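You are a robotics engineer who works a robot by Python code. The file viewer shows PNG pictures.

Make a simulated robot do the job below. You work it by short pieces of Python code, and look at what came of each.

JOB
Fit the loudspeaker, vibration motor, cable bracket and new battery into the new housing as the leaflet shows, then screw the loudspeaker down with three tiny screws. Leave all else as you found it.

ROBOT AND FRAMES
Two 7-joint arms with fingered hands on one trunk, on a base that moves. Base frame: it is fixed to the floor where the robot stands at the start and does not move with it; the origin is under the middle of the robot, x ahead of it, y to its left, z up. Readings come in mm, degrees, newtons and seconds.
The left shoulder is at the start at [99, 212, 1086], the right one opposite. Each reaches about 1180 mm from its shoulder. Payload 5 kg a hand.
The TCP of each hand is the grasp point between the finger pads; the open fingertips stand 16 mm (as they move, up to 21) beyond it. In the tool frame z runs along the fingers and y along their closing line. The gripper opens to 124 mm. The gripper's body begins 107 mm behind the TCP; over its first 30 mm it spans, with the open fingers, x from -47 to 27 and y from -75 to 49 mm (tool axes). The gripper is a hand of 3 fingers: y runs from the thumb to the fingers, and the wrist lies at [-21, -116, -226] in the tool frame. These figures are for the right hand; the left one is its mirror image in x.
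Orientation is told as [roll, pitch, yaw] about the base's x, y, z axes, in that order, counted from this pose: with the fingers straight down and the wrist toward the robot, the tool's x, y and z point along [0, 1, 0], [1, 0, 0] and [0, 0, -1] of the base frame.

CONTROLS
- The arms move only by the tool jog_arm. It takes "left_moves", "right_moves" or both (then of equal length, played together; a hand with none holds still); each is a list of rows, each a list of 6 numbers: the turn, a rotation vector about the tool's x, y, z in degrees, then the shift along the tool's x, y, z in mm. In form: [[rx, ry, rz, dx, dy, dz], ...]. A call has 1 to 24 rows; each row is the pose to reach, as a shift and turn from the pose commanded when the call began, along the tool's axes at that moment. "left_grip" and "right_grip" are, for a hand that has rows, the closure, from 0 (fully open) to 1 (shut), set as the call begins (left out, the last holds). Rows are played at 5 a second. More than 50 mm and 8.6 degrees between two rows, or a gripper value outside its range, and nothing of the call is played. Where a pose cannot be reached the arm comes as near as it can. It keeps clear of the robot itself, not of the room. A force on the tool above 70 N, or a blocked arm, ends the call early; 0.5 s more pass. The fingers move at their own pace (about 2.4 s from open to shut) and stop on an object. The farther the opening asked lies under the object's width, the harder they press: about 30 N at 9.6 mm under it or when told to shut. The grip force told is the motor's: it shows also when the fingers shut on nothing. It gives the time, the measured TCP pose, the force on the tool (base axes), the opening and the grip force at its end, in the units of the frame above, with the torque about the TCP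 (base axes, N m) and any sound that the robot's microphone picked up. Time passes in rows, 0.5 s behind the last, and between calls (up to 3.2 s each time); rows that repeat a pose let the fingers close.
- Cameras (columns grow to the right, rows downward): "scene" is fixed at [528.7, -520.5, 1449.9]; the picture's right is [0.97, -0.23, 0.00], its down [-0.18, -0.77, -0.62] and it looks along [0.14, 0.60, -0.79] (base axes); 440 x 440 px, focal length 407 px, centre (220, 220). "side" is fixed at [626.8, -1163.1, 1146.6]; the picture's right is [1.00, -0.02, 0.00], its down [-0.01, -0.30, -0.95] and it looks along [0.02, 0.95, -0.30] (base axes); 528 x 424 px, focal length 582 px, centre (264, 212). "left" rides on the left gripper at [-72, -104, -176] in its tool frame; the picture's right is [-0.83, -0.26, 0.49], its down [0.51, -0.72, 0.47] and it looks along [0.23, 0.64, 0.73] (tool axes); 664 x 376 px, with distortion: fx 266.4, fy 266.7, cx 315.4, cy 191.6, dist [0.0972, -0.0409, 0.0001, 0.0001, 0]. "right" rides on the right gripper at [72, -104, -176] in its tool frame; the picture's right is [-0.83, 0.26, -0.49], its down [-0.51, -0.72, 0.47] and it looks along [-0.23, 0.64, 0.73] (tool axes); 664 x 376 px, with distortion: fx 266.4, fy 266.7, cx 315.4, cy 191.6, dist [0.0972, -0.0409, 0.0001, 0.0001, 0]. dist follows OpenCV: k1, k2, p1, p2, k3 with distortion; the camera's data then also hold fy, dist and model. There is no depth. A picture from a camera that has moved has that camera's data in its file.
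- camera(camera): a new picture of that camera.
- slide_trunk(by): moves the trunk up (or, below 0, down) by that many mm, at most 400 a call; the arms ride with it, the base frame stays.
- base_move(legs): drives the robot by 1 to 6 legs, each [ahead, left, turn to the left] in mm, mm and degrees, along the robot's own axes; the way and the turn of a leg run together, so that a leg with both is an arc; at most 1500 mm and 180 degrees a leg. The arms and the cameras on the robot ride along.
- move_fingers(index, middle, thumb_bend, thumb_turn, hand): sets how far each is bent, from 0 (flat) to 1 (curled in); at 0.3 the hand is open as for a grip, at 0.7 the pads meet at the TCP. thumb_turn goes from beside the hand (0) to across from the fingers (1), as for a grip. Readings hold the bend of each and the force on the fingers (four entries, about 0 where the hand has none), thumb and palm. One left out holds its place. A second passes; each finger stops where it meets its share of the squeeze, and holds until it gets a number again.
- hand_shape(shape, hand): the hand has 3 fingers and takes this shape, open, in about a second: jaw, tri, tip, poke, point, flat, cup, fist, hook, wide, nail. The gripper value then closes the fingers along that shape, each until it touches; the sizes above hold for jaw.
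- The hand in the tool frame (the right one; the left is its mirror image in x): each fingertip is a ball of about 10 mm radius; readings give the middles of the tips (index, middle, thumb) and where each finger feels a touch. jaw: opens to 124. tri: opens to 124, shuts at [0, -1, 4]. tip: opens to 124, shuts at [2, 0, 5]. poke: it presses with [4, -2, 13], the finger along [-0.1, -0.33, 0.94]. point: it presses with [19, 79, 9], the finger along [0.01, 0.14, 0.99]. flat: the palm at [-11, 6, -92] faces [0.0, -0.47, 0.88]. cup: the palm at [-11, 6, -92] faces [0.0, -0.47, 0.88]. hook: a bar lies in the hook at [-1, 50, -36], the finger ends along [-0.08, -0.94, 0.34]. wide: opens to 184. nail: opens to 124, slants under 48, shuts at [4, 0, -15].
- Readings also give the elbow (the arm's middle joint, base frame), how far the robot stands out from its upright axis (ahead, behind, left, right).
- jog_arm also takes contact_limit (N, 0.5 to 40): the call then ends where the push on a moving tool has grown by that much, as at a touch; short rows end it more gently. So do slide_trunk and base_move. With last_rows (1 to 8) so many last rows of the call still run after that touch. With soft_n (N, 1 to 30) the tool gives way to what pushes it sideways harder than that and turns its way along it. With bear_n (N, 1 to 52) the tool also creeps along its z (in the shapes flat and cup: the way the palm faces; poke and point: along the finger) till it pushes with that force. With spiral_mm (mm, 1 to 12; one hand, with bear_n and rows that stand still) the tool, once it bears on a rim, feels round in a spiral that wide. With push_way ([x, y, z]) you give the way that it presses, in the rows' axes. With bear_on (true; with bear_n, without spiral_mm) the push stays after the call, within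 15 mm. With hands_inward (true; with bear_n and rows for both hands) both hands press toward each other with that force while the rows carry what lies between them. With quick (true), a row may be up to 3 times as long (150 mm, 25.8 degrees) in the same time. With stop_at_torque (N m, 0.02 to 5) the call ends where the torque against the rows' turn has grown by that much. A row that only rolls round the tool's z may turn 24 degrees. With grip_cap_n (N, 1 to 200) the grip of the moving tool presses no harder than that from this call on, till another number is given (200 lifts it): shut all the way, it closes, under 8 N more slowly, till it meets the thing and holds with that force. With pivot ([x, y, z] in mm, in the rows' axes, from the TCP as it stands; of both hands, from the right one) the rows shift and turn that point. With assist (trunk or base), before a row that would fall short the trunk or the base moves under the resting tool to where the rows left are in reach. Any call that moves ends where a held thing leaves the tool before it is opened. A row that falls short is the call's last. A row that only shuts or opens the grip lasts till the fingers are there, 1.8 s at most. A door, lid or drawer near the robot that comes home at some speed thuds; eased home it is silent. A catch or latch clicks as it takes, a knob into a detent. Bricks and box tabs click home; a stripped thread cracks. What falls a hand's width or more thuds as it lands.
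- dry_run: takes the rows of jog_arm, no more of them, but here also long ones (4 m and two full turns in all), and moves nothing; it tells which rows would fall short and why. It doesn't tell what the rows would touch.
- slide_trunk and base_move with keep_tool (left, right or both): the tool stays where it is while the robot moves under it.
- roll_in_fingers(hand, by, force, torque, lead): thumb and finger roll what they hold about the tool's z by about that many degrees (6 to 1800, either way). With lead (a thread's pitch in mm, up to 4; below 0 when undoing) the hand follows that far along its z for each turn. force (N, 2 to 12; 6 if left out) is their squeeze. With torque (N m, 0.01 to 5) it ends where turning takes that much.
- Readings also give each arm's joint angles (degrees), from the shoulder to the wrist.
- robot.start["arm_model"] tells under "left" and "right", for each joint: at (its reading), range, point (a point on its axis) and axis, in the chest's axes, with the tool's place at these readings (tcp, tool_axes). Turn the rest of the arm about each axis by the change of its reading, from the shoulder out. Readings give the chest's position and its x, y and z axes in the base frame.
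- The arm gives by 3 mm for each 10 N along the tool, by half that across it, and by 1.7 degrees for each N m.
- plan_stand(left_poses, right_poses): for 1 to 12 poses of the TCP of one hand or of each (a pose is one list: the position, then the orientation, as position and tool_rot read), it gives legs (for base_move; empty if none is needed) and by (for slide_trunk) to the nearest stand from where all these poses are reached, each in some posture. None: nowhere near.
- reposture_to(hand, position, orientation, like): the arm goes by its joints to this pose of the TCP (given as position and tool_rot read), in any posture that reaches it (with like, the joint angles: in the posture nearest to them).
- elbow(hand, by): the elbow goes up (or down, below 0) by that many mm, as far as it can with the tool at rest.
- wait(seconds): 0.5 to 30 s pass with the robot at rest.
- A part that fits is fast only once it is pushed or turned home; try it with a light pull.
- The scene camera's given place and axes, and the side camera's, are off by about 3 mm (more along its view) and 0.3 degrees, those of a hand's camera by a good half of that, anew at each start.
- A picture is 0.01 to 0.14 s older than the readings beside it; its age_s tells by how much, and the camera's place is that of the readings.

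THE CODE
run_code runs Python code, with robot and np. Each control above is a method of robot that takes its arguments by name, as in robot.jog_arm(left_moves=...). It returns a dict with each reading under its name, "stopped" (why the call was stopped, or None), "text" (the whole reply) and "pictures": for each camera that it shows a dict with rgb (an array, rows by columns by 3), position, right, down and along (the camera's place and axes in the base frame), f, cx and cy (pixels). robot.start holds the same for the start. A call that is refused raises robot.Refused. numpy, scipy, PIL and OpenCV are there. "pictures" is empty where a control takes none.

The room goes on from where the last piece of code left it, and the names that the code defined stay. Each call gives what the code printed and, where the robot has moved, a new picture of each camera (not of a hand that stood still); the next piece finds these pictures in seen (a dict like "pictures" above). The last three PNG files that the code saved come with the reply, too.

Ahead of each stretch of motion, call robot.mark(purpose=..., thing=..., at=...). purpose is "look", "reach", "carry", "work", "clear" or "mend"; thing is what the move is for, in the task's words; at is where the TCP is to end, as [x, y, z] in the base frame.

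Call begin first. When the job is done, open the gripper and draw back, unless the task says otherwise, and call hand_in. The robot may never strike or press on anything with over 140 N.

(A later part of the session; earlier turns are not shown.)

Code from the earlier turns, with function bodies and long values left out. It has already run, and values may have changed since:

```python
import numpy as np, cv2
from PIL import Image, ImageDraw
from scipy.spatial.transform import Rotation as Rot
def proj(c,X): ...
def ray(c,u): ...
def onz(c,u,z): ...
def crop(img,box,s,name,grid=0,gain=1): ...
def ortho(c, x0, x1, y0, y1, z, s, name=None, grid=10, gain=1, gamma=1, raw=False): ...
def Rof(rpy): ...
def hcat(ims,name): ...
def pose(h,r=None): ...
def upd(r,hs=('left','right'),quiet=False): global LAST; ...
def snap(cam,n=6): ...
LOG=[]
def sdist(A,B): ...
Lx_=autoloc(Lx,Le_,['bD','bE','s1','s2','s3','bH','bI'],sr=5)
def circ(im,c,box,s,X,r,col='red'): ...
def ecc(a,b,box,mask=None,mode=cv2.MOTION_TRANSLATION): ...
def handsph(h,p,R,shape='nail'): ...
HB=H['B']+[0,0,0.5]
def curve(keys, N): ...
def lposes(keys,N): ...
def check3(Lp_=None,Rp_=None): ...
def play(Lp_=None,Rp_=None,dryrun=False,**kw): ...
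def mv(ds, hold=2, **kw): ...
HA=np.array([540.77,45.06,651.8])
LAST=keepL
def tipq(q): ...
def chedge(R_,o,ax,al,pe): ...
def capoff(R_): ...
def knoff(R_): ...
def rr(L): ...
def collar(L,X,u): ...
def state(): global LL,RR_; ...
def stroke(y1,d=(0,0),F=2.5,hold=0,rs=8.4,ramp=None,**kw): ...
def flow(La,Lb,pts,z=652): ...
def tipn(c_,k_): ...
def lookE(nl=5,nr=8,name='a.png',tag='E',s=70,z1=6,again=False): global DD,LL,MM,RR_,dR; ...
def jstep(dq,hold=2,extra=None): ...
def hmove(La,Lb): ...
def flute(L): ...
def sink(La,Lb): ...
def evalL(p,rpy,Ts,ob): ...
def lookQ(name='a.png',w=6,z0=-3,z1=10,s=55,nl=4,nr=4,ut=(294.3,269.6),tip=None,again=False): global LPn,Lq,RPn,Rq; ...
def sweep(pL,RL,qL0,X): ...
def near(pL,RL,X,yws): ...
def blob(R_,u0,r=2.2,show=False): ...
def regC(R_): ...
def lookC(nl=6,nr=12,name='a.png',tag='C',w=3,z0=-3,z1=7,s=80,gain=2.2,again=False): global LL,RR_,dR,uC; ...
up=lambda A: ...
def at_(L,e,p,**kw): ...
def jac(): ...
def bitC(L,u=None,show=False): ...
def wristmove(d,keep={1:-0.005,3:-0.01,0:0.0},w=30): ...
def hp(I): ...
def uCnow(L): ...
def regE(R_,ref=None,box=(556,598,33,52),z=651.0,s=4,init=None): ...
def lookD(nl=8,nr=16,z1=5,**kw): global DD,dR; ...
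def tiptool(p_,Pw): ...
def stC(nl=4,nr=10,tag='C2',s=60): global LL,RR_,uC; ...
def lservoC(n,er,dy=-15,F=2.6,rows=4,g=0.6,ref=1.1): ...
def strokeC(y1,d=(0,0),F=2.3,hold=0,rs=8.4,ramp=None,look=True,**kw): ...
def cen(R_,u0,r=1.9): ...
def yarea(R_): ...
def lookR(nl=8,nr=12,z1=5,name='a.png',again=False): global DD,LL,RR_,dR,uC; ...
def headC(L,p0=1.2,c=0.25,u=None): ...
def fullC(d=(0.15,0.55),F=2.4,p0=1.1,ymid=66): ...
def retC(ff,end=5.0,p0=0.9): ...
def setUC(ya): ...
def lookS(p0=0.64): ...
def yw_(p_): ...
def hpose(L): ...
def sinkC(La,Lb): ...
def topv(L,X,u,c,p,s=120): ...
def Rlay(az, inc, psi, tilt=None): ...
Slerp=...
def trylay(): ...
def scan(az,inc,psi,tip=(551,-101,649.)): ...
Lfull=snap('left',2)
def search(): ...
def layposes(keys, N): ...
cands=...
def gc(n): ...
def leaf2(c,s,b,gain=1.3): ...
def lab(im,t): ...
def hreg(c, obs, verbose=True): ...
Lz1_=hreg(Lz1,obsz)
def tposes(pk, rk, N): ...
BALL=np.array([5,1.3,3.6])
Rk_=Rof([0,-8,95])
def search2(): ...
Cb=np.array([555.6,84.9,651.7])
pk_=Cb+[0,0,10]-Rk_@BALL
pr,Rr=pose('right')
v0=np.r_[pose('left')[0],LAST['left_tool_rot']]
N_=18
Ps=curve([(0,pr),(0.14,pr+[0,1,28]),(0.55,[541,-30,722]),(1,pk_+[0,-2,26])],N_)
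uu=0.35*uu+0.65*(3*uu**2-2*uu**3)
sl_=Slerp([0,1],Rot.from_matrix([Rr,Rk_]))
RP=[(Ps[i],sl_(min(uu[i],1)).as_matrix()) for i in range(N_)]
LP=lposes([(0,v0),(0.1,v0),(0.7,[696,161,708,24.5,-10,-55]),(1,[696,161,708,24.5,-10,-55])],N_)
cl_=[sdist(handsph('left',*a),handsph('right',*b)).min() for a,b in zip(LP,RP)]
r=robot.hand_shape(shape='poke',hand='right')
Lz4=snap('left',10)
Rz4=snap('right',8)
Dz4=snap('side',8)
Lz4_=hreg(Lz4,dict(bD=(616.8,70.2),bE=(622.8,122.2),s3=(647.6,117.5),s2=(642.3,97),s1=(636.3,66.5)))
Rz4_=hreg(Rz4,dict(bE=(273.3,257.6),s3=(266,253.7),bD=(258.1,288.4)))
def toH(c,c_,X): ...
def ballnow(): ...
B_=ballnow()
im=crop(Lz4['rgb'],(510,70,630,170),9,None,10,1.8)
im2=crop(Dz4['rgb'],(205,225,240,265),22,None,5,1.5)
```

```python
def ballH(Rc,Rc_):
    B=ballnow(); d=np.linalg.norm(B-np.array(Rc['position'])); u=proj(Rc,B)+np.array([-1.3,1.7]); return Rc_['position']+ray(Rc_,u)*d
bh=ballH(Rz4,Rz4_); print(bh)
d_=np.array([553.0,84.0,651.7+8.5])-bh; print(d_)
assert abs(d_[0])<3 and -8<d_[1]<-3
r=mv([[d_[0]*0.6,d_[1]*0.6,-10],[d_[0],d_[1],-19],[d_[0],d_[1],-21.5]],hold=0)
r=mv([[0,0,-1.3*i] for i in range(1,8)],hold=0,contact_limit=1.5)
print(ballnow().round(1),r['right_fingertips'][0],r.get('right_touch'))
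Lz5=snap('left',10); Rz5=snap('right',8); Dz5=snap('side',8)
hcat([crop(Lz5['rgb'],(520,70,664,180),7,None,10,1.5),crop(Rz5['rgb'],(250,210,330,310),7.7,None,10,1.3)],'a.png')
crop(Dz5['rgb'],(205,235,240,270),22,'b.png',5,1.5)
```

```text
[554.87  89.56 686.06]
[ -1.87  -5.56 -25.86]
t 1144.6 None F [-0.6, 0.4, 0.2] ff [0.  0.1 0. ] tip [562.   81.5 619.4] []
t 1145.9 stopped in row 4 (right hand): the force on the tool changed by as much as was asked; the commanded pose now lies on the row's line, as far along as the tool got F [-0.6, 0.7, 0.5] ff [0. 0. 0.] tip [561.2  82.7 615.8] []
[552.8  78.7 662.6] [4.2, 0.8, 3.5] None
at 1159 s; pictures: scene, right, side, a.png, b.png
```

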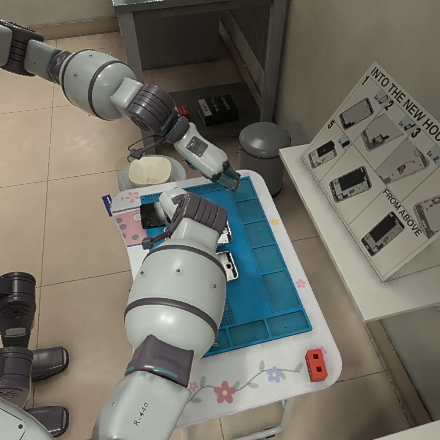

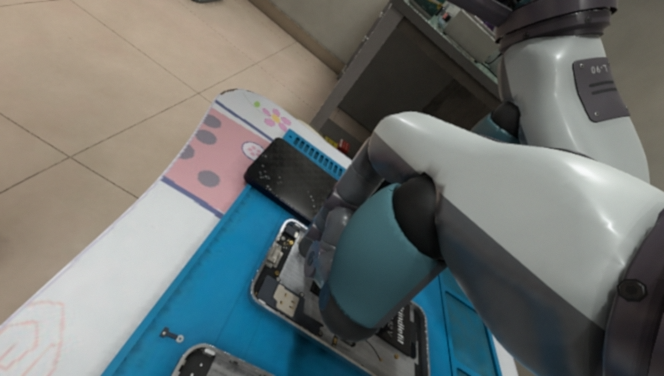

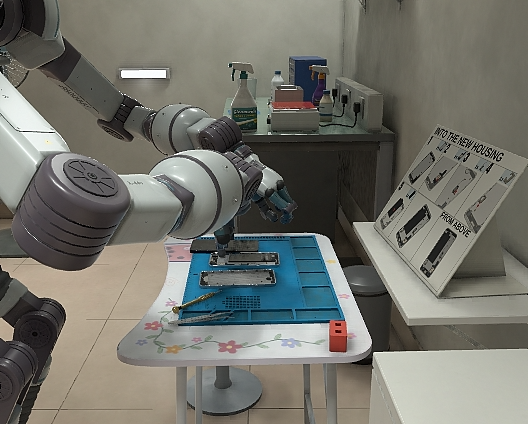

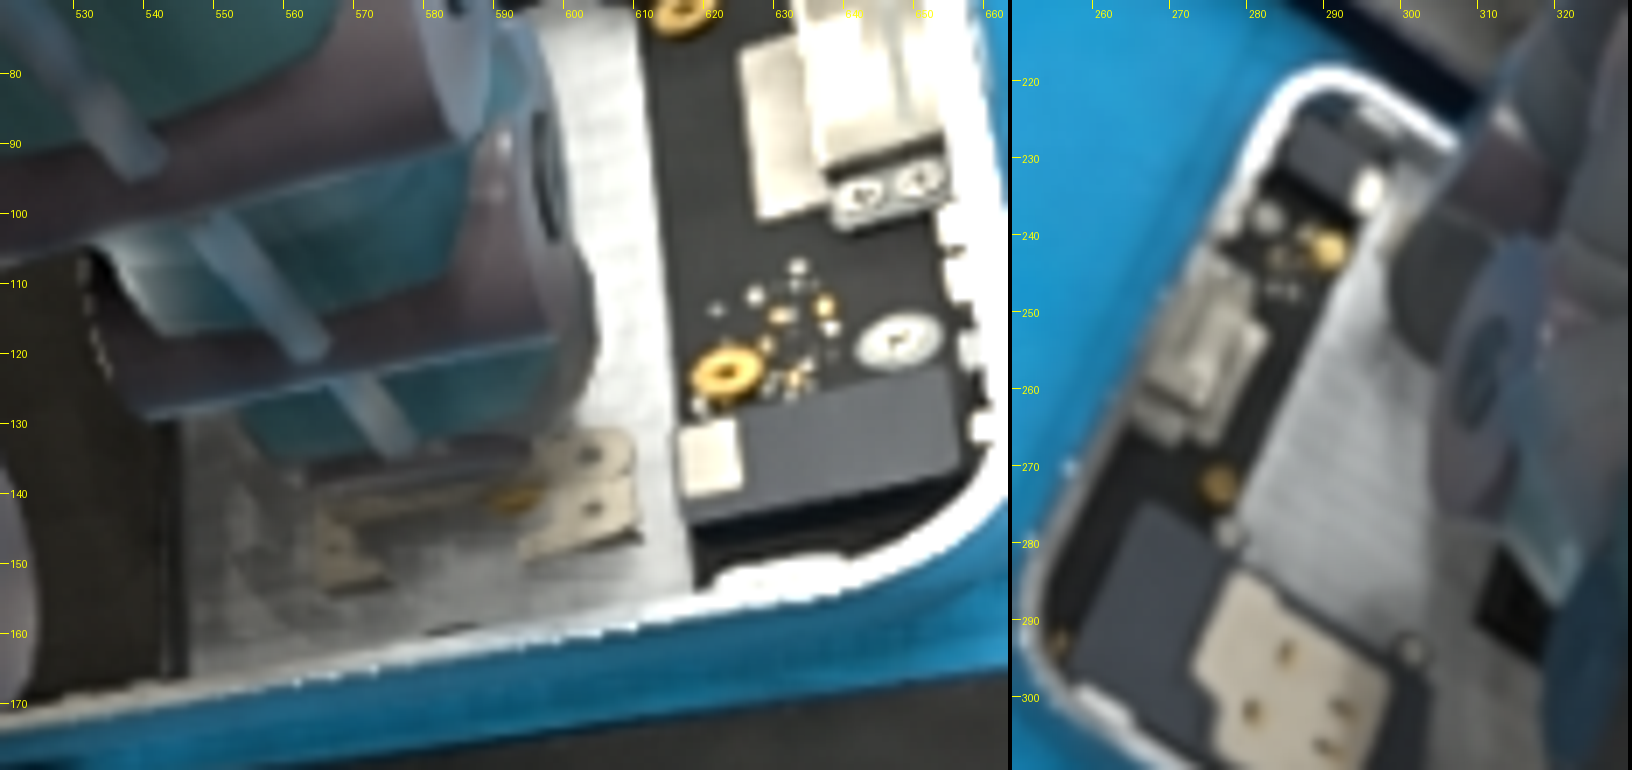

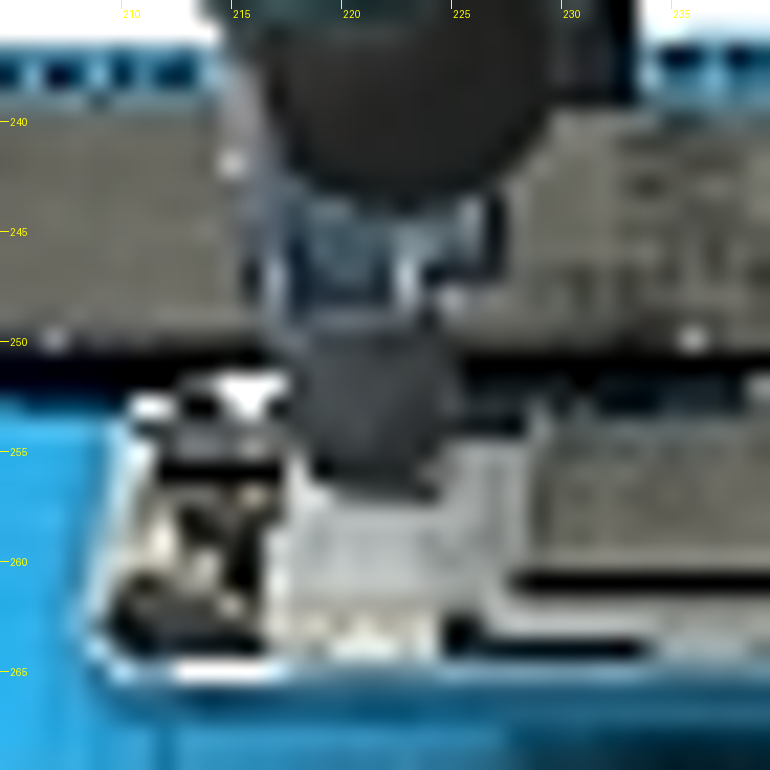

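```python
rc=robot.camera(camera='right'); print([k for k in rc if k!='pictures']); print(rc['text'][:1500])
for l in LOG[-3:]: print(l['t'],l['right_position'],l['right_bend'],l['right_fingertips'])
Rz5_=hreg(Rz5,dict(bE=(290.2,241.4),s3=(282.2,237.1),bD=(276.0,272.0)))
print(ballH(Rz5,Rz5_))
box=np.array((280,225,325,270)); im=crop(Rz5['rgb'],tuple(box),18,None,5,1.8); c2=dict(Rz5); c2['cx']=Rz5['cx']-1.3; c2['cy']=Rz5['cy']+1.7; circ(im,c2,box,18,ballnow(),8.6); im.save('a.png')
```

```text
['stopped', 'text', 'taken']
taken
1143.6 [559.4, 81.8, 691.8] [0.66, 0.9, 1.0, 0.9] [[3.1, 7.2, 5.9], [-13.0, -3.9, -49.4], [17.1, -1.5, -42.6]]
1144.6 [557.9, 76.6, 669.6] [0.71, 0.93, 1.0, 1.0] [[4.2, 0.8, 3.5], [-12.7, -4.6, -57.5], [9.2, -5.5, -50.2]]
1145.9 [557.1, 77.8, 666.0] [0.71, 0.93, 1.0, 1.0] [[4.2, 0.8, 3.5], [-12.7, -4.6, -57.5], [9.2, -5.5, -50.2]]
[-1.    0.07 -1.3  -0.12 -0.07  0.99] [-0.1  0.1 -0.1  0.1  0.1 -0.2]
[551.29  76.69 660.15]
at 1163 s; pictures: a.png
```

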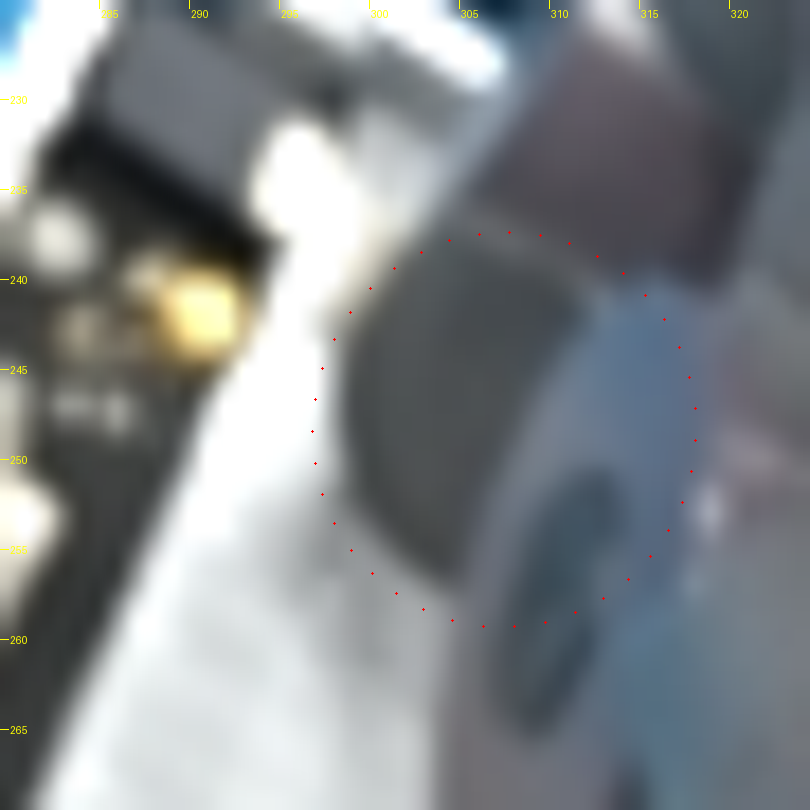

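```python
r=mv([[0.6,2.7,1.0],[1.2,5.4,0.8]],hold=0)
r=mv([[0,0,0]],hold=3,bear_n=3.5,push_way=[float(x) for x in pose('right')[1].T@np.array([0,0,-1.])])
print(ballnow().round(1),r['right_fingertips'][0],r.get('right_touch'))
def lookF(n=4,name='a.png'):
    global LF1,RF1
    LF1=snap('left',n); RF1=snap('right',2); L_=dict(Lz4_); L_['rgb']=LF1['rgb']
    print('drift px',np.round(ecc(Lz4,LF1,(614,100,655,135))[0],2))
    hcat([crop(LF1['rgb'],(545,100,655,170),9,None,10,1.5),ortho(L_,535,568,72,98,651.7,19,None,5,1.6),crop(RF1['rgb'],(280,220,330,275),11.4,None,5,1.4)],name)
lookF()
```

```text
t 1167.7 None F [0.5, -0.1, 0.0] ff [0.  0.2 0.1] tip [562.   87.5 616.7] []
t 1168.7 None F [-0.05, 0.14, 1.82] ff [4.2 0.  0. ] tip [563.7  87.  614.4] []
[555.2  82.9 661.2] [4.2, 0.8, 3.5] [[-0.2, 3.3, 12.6], None, None]
drift px [-0.5   0.54]
at 1169 s; pictures: scene, right, side
```

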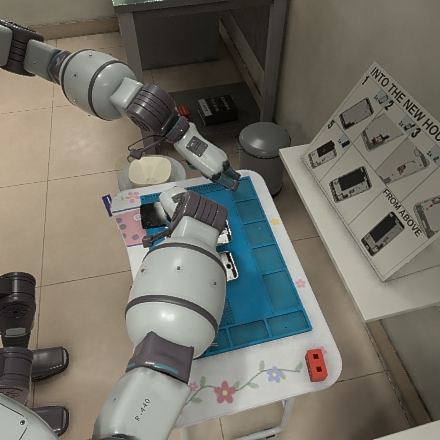

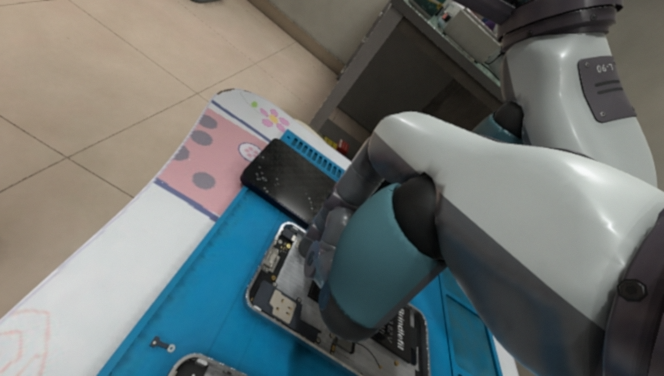

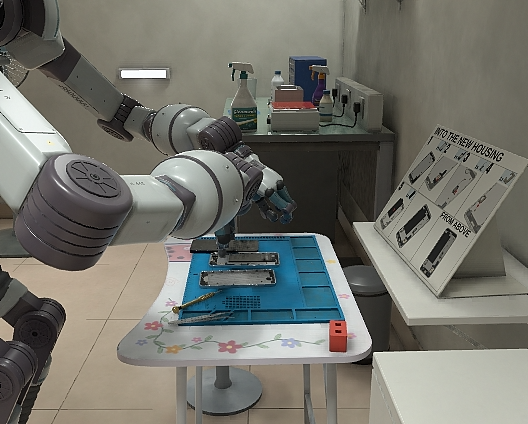

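```python
def showF(name='a.png'):
    L_=dict(Lz4_); L_['rgb']=LF1['rgb']; d=ecc(Lz4,LF1,(614,100,655,135))[0]; L_['cx']=Lz4['cx']+d[0]; L_['cy']=Lz4['cy']+d[1]
    im=hcat([crop(LF1['rgb'],(545,100,645,170),8,None,10,1.5),ortho(L_,535,568,72,98,651.7,17,None,5,1.6),crop(RF1['rgb'],(280,220,330,275),10.2,None,5,1.4)],name); return L_
LF1_=showF('b.png')
```

```text
at 1169 s; pictures: b.png
```

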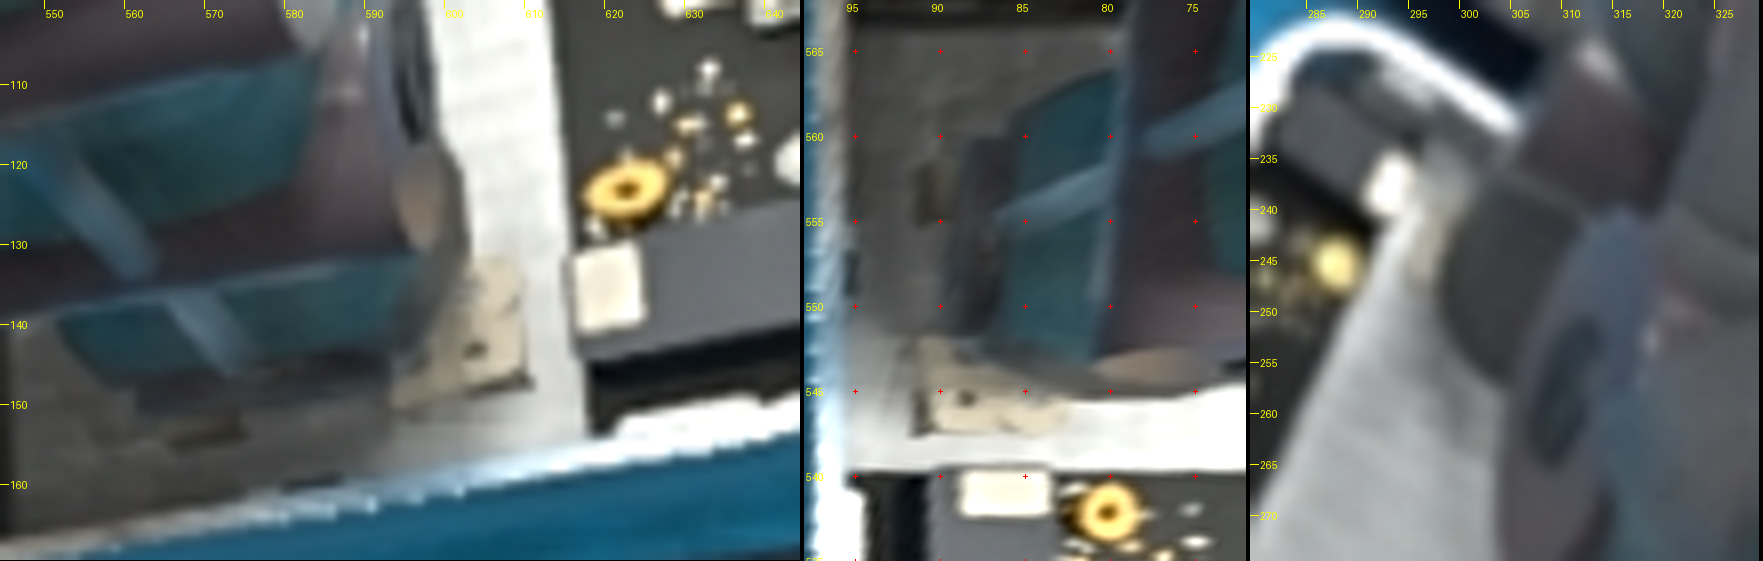

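```python
DN=[float(x) for x in pose('right')[1].T@np.array([0,0,-1.])]
r=mv([[1.1,0,0],[2.3,0,0],[3.5,0,0]],hold=1,bear_n=3.5,push_way=DN)
print(ballnow().round(1),r['right_fingertips'][0],r.get('right_touch'))
LF1=snap('left',4); RF1=snap('right',2); print(np.round(ecc(Lz4,LF1,(614,100,655,135))[0],2)); LF1_=showF('a.png')
```

```text
t 1169.7 None F [-0.8, 0.2, 4.1] ff [4.8 0.  0.1] tip [567.1  86.6 614.8] []
[558.6  82.5 661.6] [4.2, 0.8, 3.5] [[-0.4, 4.3, 12.2], None, None]
[-0.81  0.36]
at 1170 s; pictures: scene, right, side, a.png
```

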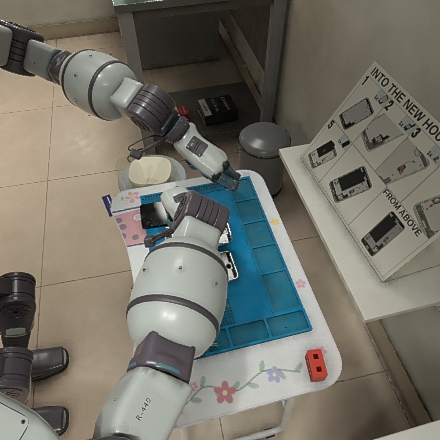

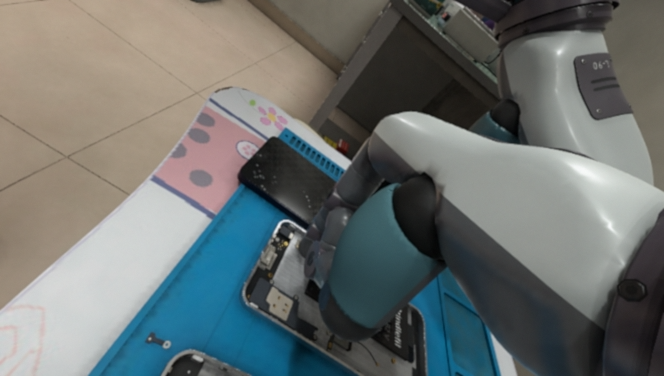

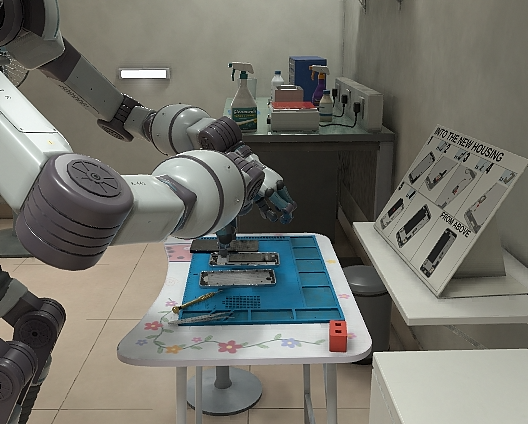

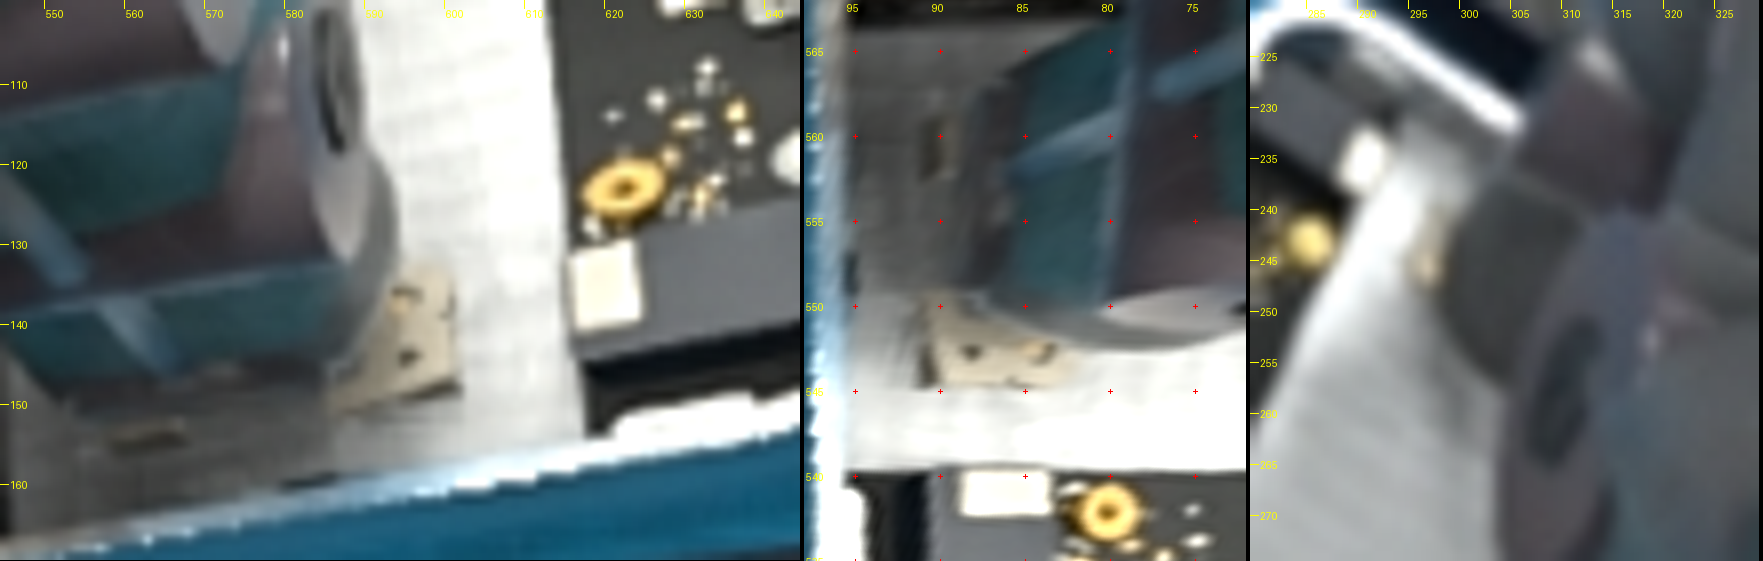

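```python
r=mv([[0.8,0.3,0],[1.6,0.6,0]],hold=1,bear_n=3.5,push_way=DN)
print(ballnow().round(1),r['right_fingertips'][0],r.get('right_touch'))
LF1=snap('left',6); RF1=snap('right',2); print(np.round(ecc(Lz4,LF1,(614,100,655,135))[0],2)); LF1_=showF('a.png')
```

```text
t 1170.5 None F [-0.2, -0.3, 4.7] ff [4.5 0.  0.1] tip [568.1  87.2 614.3] []
[559.6  83.2 661.1] [4.2, 0.8, 3.5] [[-0.6, 4.3, 13.0], None, None]
[-0.7   0.49]
at 1171 s; pictures: scene, side, a.png
```

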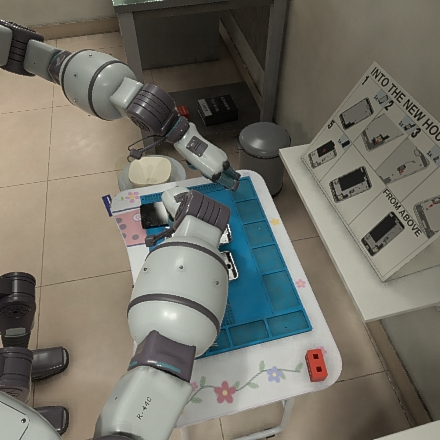

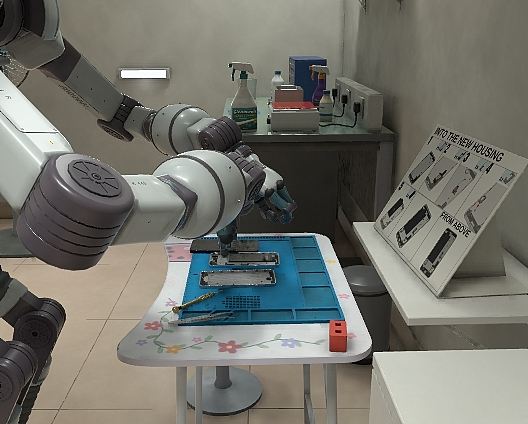

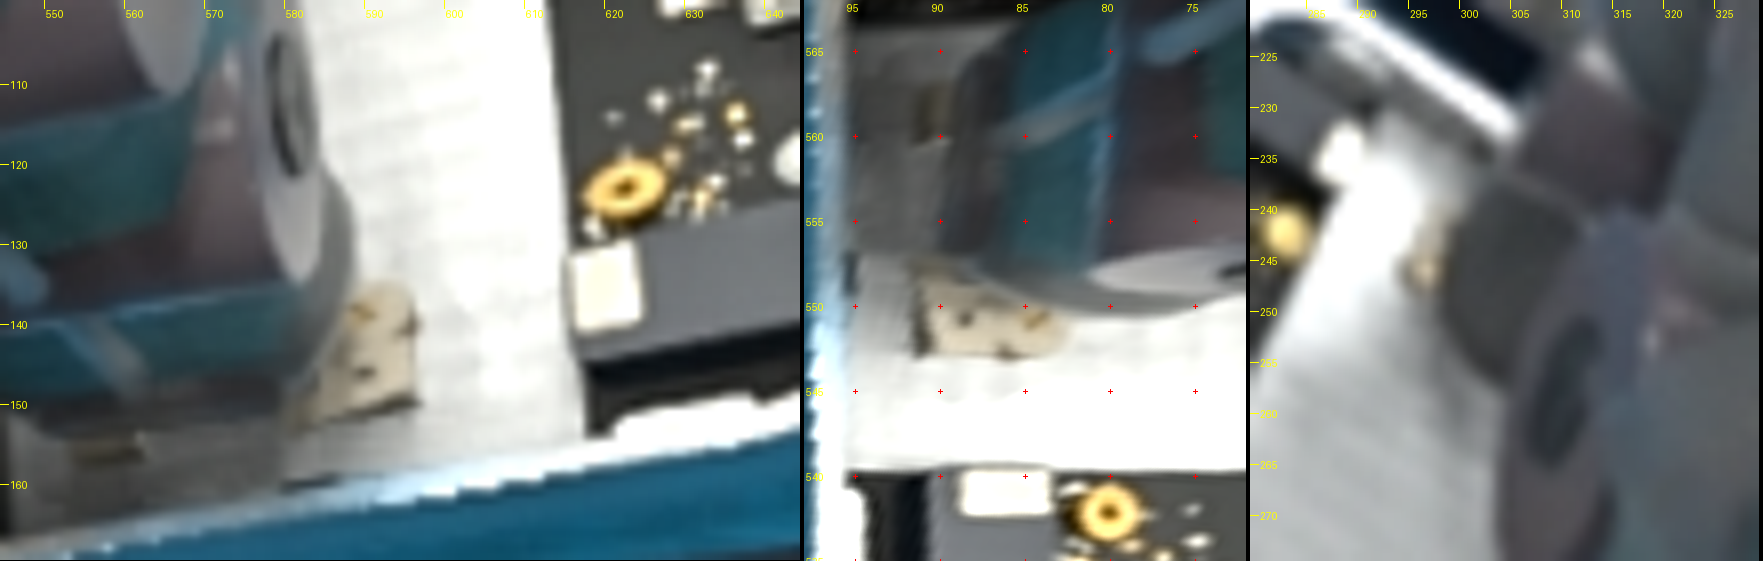

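```python
pr,Rr=pose('right'); N_=12; Re_=Rof([0,-5,72]); pe_=np.array([545,-90,790.])
Ps=curve([(0,pr),(0.09,pr+[0,0,4]),(0.25,pr+[0,-2,24]),(0.6,[555,10,748]),(1,pe_)],N_)
uu=np.clip((np.arange(1,N_+1)/N_-0.2)/0.8,0,1); uu=3*uu**2-2*uu**3; sl_=Slerp([0,1],Rot.from_matrix([Rr,Re_]))
RP=[(Ps[i],sl_(min(uu[i],1)).as_matrix()) for i in range(N_)]
check3(None,RP)
cl_=[sdist(handsph('left',*pose('left')),handsph('right',*b)).min() for b in RP]; assert min(cl_)>15,cl_
robot.mark(purpose='clear',thing='cable bracket',at=[float(x) for x in pe_])
r=play(None,RP)
r=robot.hand_shape(shape='jaw',hand='right'); upd(r,quiet=True); print(r['t'],r['right_position'],r['right_width'])
Lz6=snap('left',12); Rz6=snap('right',6)
d=ecc(Lz4,Lz6,(614,100,655,135))[0]; print(d)
crop(Lz6['rgb'],(380,0,664,210),5,'a.png',20,1.15)
```

```text
[(0, 13, 40), (0, 21, 37), (0, 33, 33), (0, 47, 32), (0, 50, 38), (0, 50, 52), (0, 50, 69), (0, 50, 83), (0, 50, 97), (0, 50, 113), (0, 50, 132), (0, 50, 152)] {'left': (np.float64(0.0), np.float64(0.0)), 'right': (np.float64(26.2), np.float64(3.6))} {'left': [56.0, 50.0, -49.0, 116.0, 28.0, -44.0, -1.0], 'right': [82.0, 60.0, -72.0, 127.0, 73.0, -47.0, -11.0]}
t 1173.8 None L [695.9, 158.9, 708.6] [24.6, -9.9, -54.8] [0.4, 0.4, 0.5] [242.9, 564.5, 903.9] | R tip [550.1 -89.9 741.8] yaw 71.9 [-0.5, -0.2, -0.1] [0. 0. 0.] [304.2, -607.7, 1030.3] []
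1174.7 [545.4, -90.0, 792.3] 114.0
[-0.29  0.33]
at 1175 s; pictures: scene, right, side, a.png
```

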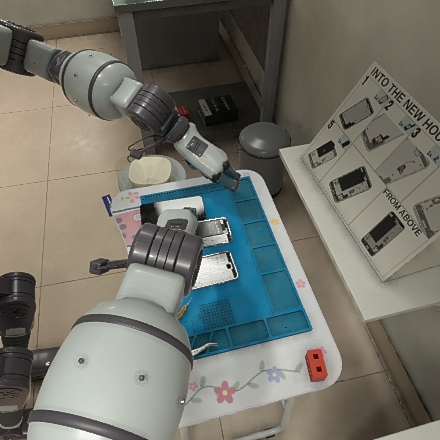

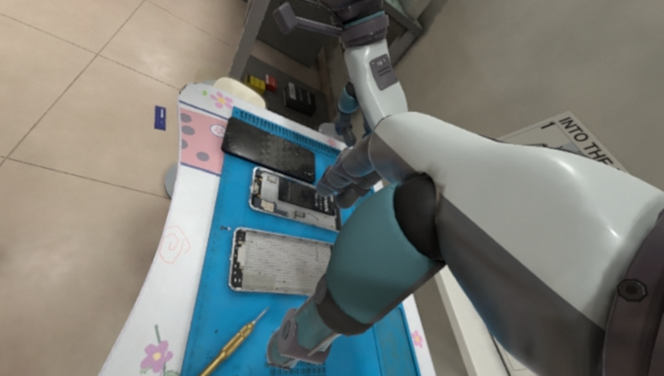

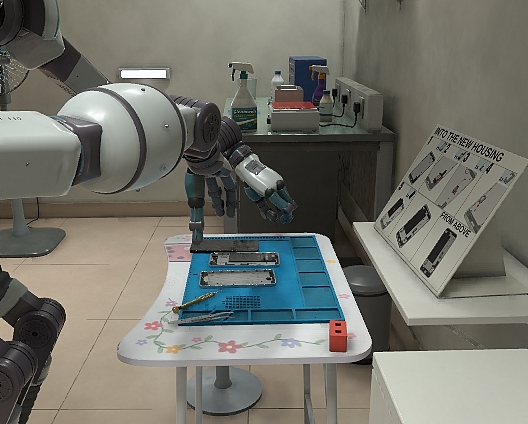

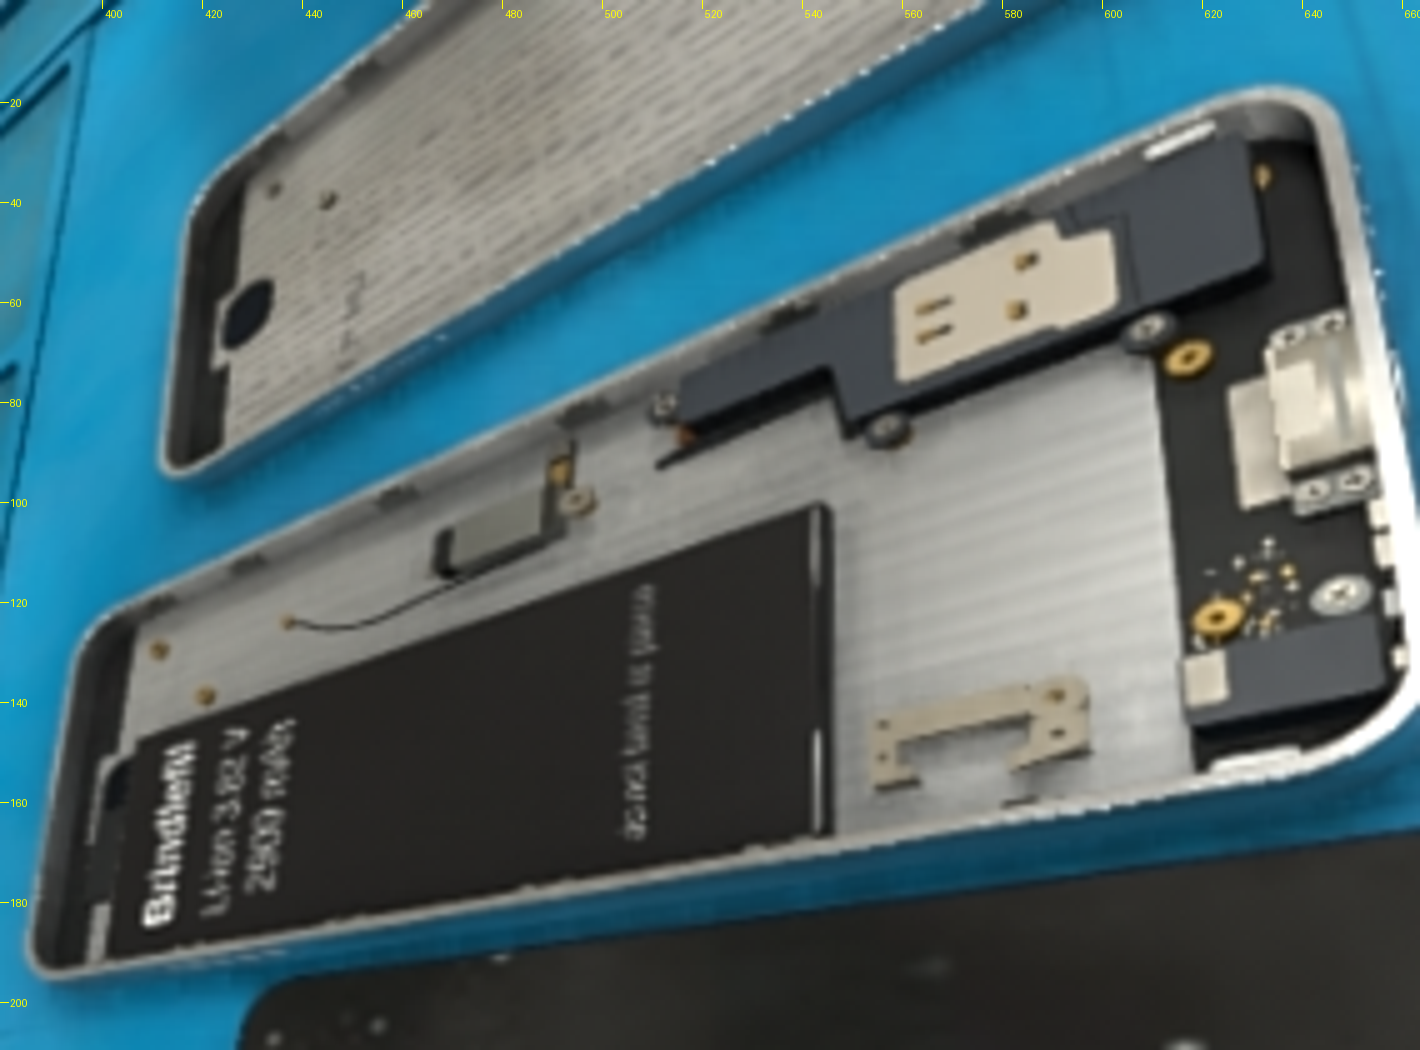

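```python
obs6=dict(bD=(616.7,70.6),bE=(622.5,122.6),s3=(647.3,117.9),s2=(642.1,97.3),s1=(636.6,66.5),bH=(420.2,138.2),bI=(410.9,129.1))
Lz6_=hreg(Lz6,obs6)
hcat([ortho(c,528,574,72,100,651.7,14,None,5,1.2) for c in (Lx_,Lz6_)]+[ortho(Lz6_,520,690,15,105,652,3.8,None,0,1.15)],'a.png')
ims=[]
for H in (HA,HB,np.array([584.2,29.3,651.8])):
    for c in (Lz1_,Lz6_):
        ims.append(ortho(c,H[0]-4,H[0]+4,H[1]-4,H[1]+4,652.4,36,None,0,1.5))
for im in ims:
    d=ImageDraw.Draw(im); m=im.width/2; d.line([m,0,m,30],fill='red'); d.line([0,m,30,m],fill='red'); d.line([m,im.height-30,m,im.height],fill='red'); d.line([im.width-30,m,im.width,m],fill='red')
hcat(ims,'b.png')
```

```text
[-1.82 -1.8  -1.45 -0.07 -0.12  1.12] [ 0.1 -0.4  0.4 -0.2 -0.   0.1 -0.4  0.2 -0.1  0.3 -0.2  0.   0.2 -0.1]
at 1175 s; pictures: a.png, b.png
```

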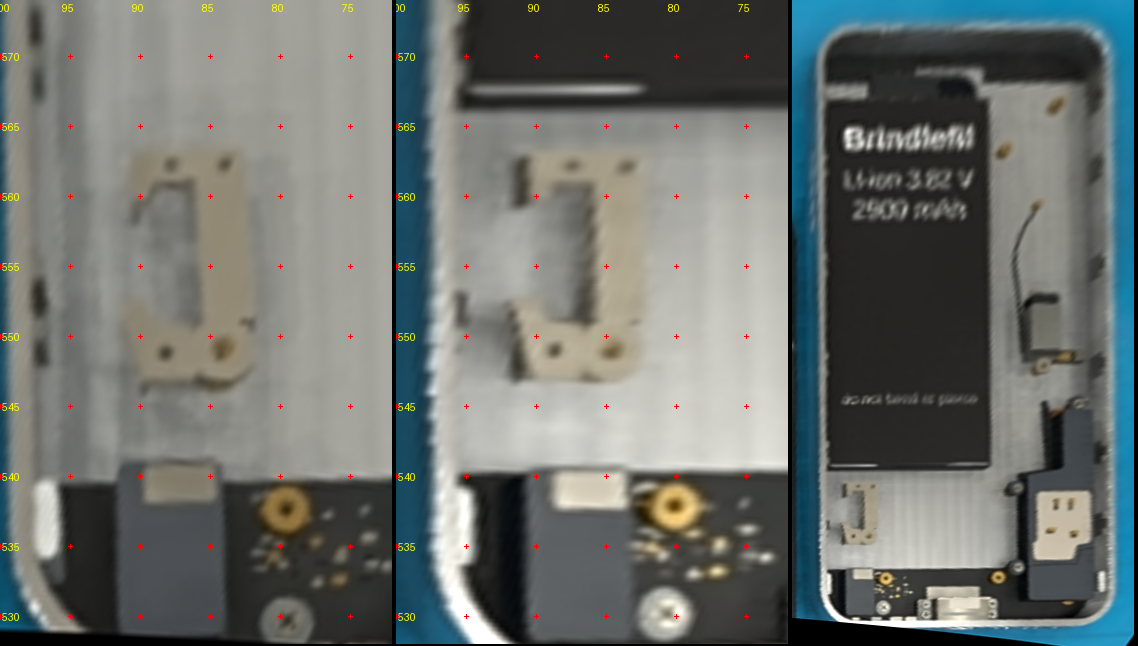

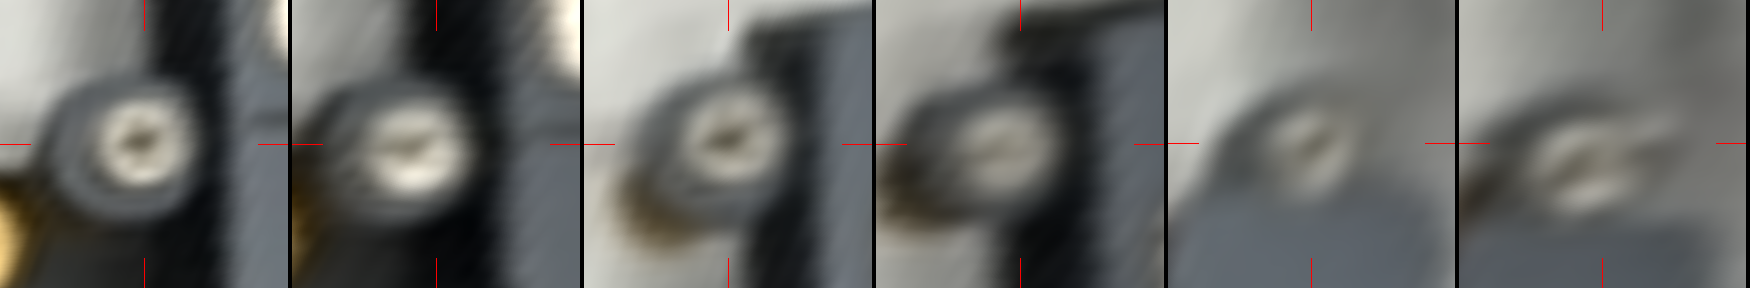

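```python
v0=np.r_[pose('left')[0],LAST['left_tool_rot']]
LP=lposes([(0,v0),(0.35,[688,168,745,22,-9,-53]),(1,[640,215,815,10,-6,-45])],8)
check3(LP,None)
robot.mark(purpose='clear',thing='new housing (left hand draws back)',at=[640,215,815])
r=play(LP,None,left_grip=0.0)
print(r['left_width'],r['right_width'])
Lz7=snap('left',6); Dz7=snap('side',8); Rz7=snap('right',4)
hcat([crop(robot.start['pictures']['side']['rgb'],(110,225,370,365),3.5,None,0,1.15),crop(Dz7['rgb'],(110,225,370,365),3.5,None,0,1.15)],'a.png')
crop(Lz7['rgb'],(330,40,664,376),3.5,'b.png',0,1.15)
```

```text
[(0, 63, 152), (0, 76, 154), (0, 90, 157), (0, 103, 163), (0, 117, 168), (0, 131, 176), (0, 138, 184), (0, 138, 196)] {'left': (np.float64(22.3), np.float64(3.5)), 'right': (np.float64(0.0), np.float64(0.0))} {'left': [60.0, 62.0, -42.0, 126.0, 50.0, -55.0, 7.0], 'right': [83.0, 60.0, -72.0, 126.0, 73.0, -47.0, -11.0]}
t 1176.9 None L [639.9, 216.3, 814.4] [10.1, -6.2, -45.0] [0.1, 0.7, -0.2] [225.9, 621.6, 985.3] | R tip [550.  -90.  741.8] yaw 71.9 [0.5, 0.4, -0.6] [0. 0. 0.] [299.5, -610.0, 1030.8] []
115.3 117.8
at 1186 s; pictures: scene, left, side, a.png, b.png
```

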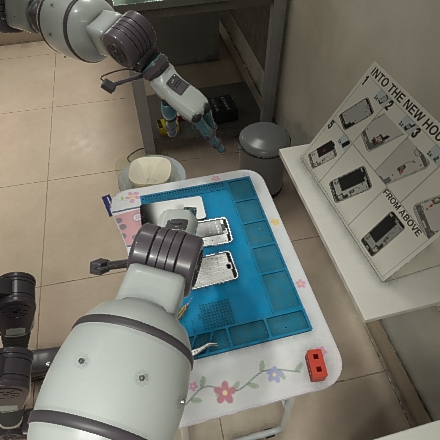

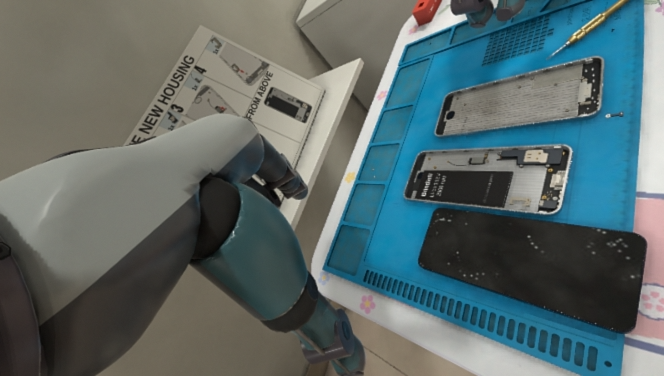

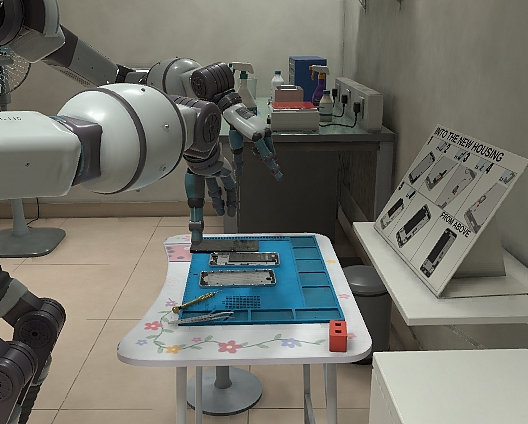

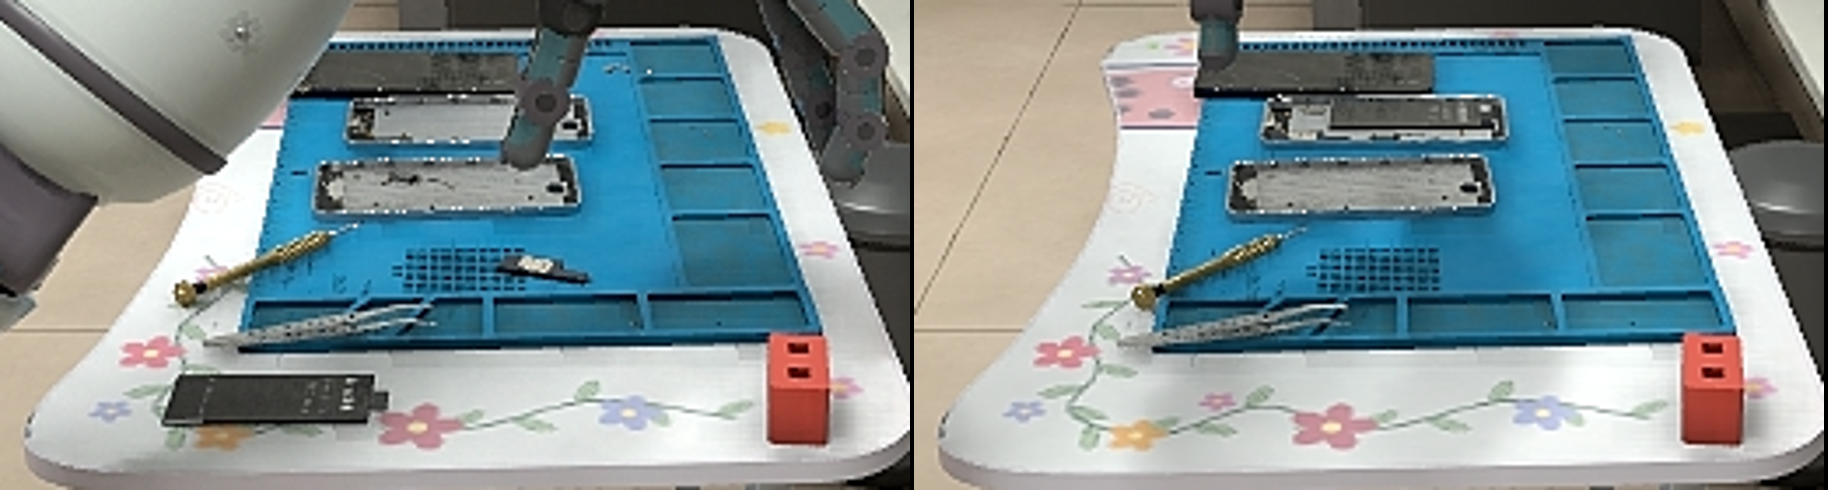

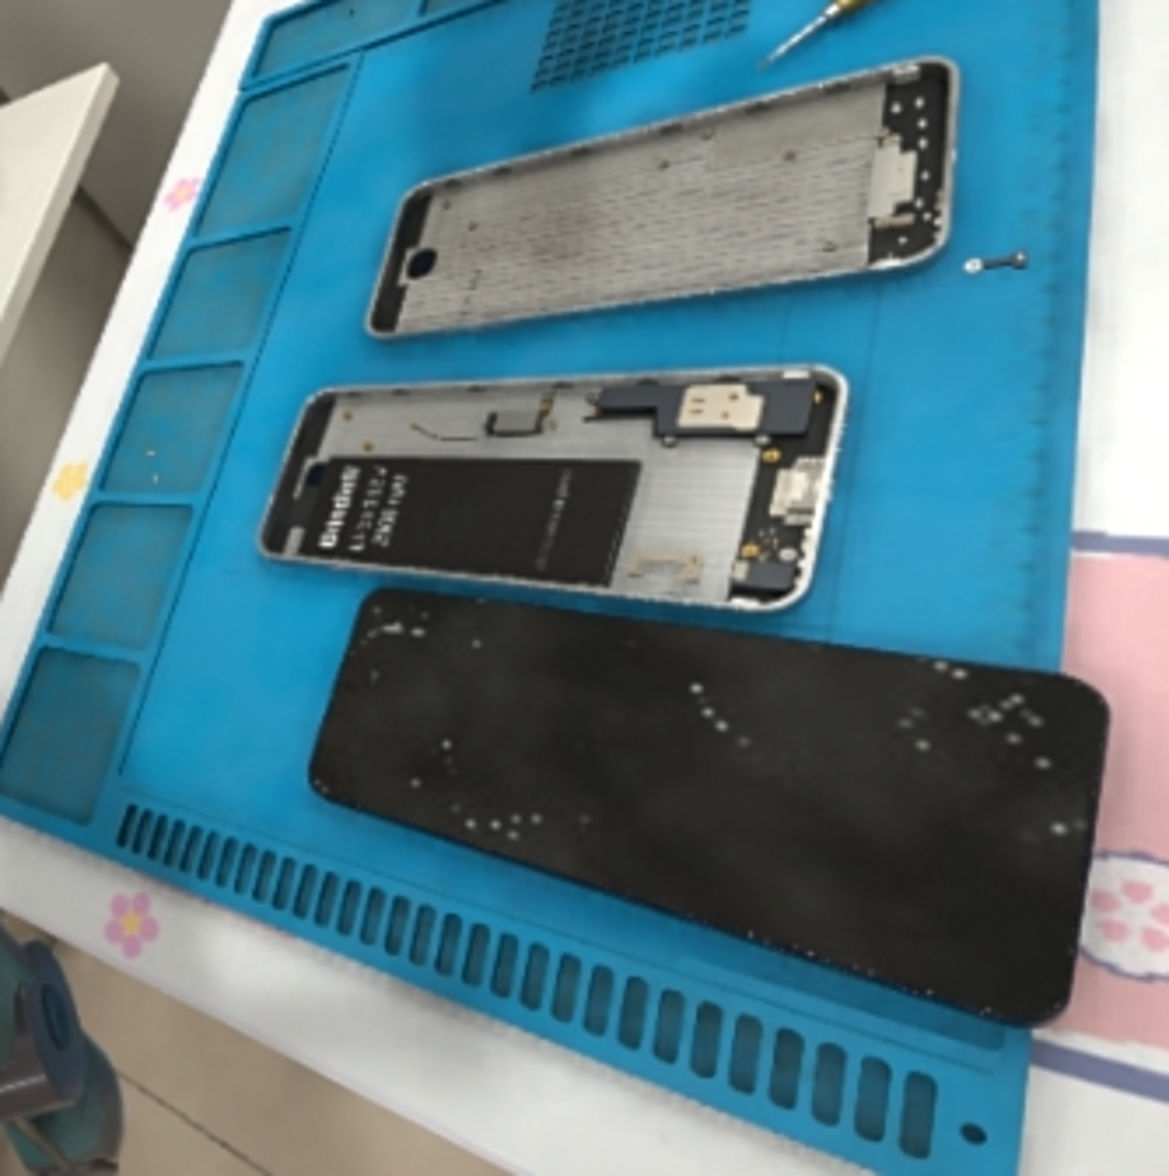

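```python
Xs=onz(Lfull,(374.3,219.5),648.8); print(Xs)
out=[]
for k,v in cands:
    try:
        if v['rgb'].shape[:2]!=(376,664): continue
        u=proj(v,Xs); h,w=v['rgb'].shape[:2]; d=Xs-np.array(v['position'])
        if 15<u[0]<w-15 and 15<u[1]<h-15 and d@np.array(v['along'])>0:
            sc_=np.sqrt(abs(np.linalg.det(np.c_[proj(v,Xs+[1,0,0])-u,proj(v,Xs+[0,1,0])-u]))); 
            if sc_>1.25: out.append((round(v['st'].get('t',0),1),k,round(float(sc_),1)))
    except Exception as ex: pass
out.sort(); print(out[:40],len(out))
sel=[out[i][1] for i in np.linspace(0,len(out)-1,5).astype(int)]+['Lfull','Lz6']
hcat([lab(ortho(globals()[k],Xs[0]-20,Xs[0]+20,Xs[1]-20,Xs[1]+20,648.8,6.5,None,0,1.6),k+' %.0f'%globals()[k]['st']['t']) for k in sel],'a.png')
```

```text
[751.76  55.96 648.8 ]
[(657.9, 'Rs', 1.8), (936.3, 'RC1', 2.2), (936.3, 'RC1p', 2.2), (936.3, 'RRC0', 2.2), (938.7, 'dP', 2.2), (990.9, 'Rh2', 2.2), (993.1, 'ref', 2.3), (1017.1, 'RRC', 2.2), (1017.1, 'R_', 2.1), (1017.1, 'Rh3', 2.1), (1017.1, 'd', 2.1), (1124.7, 'dR', 2.1)] 12
at 1186 s; pictures: a.png
```

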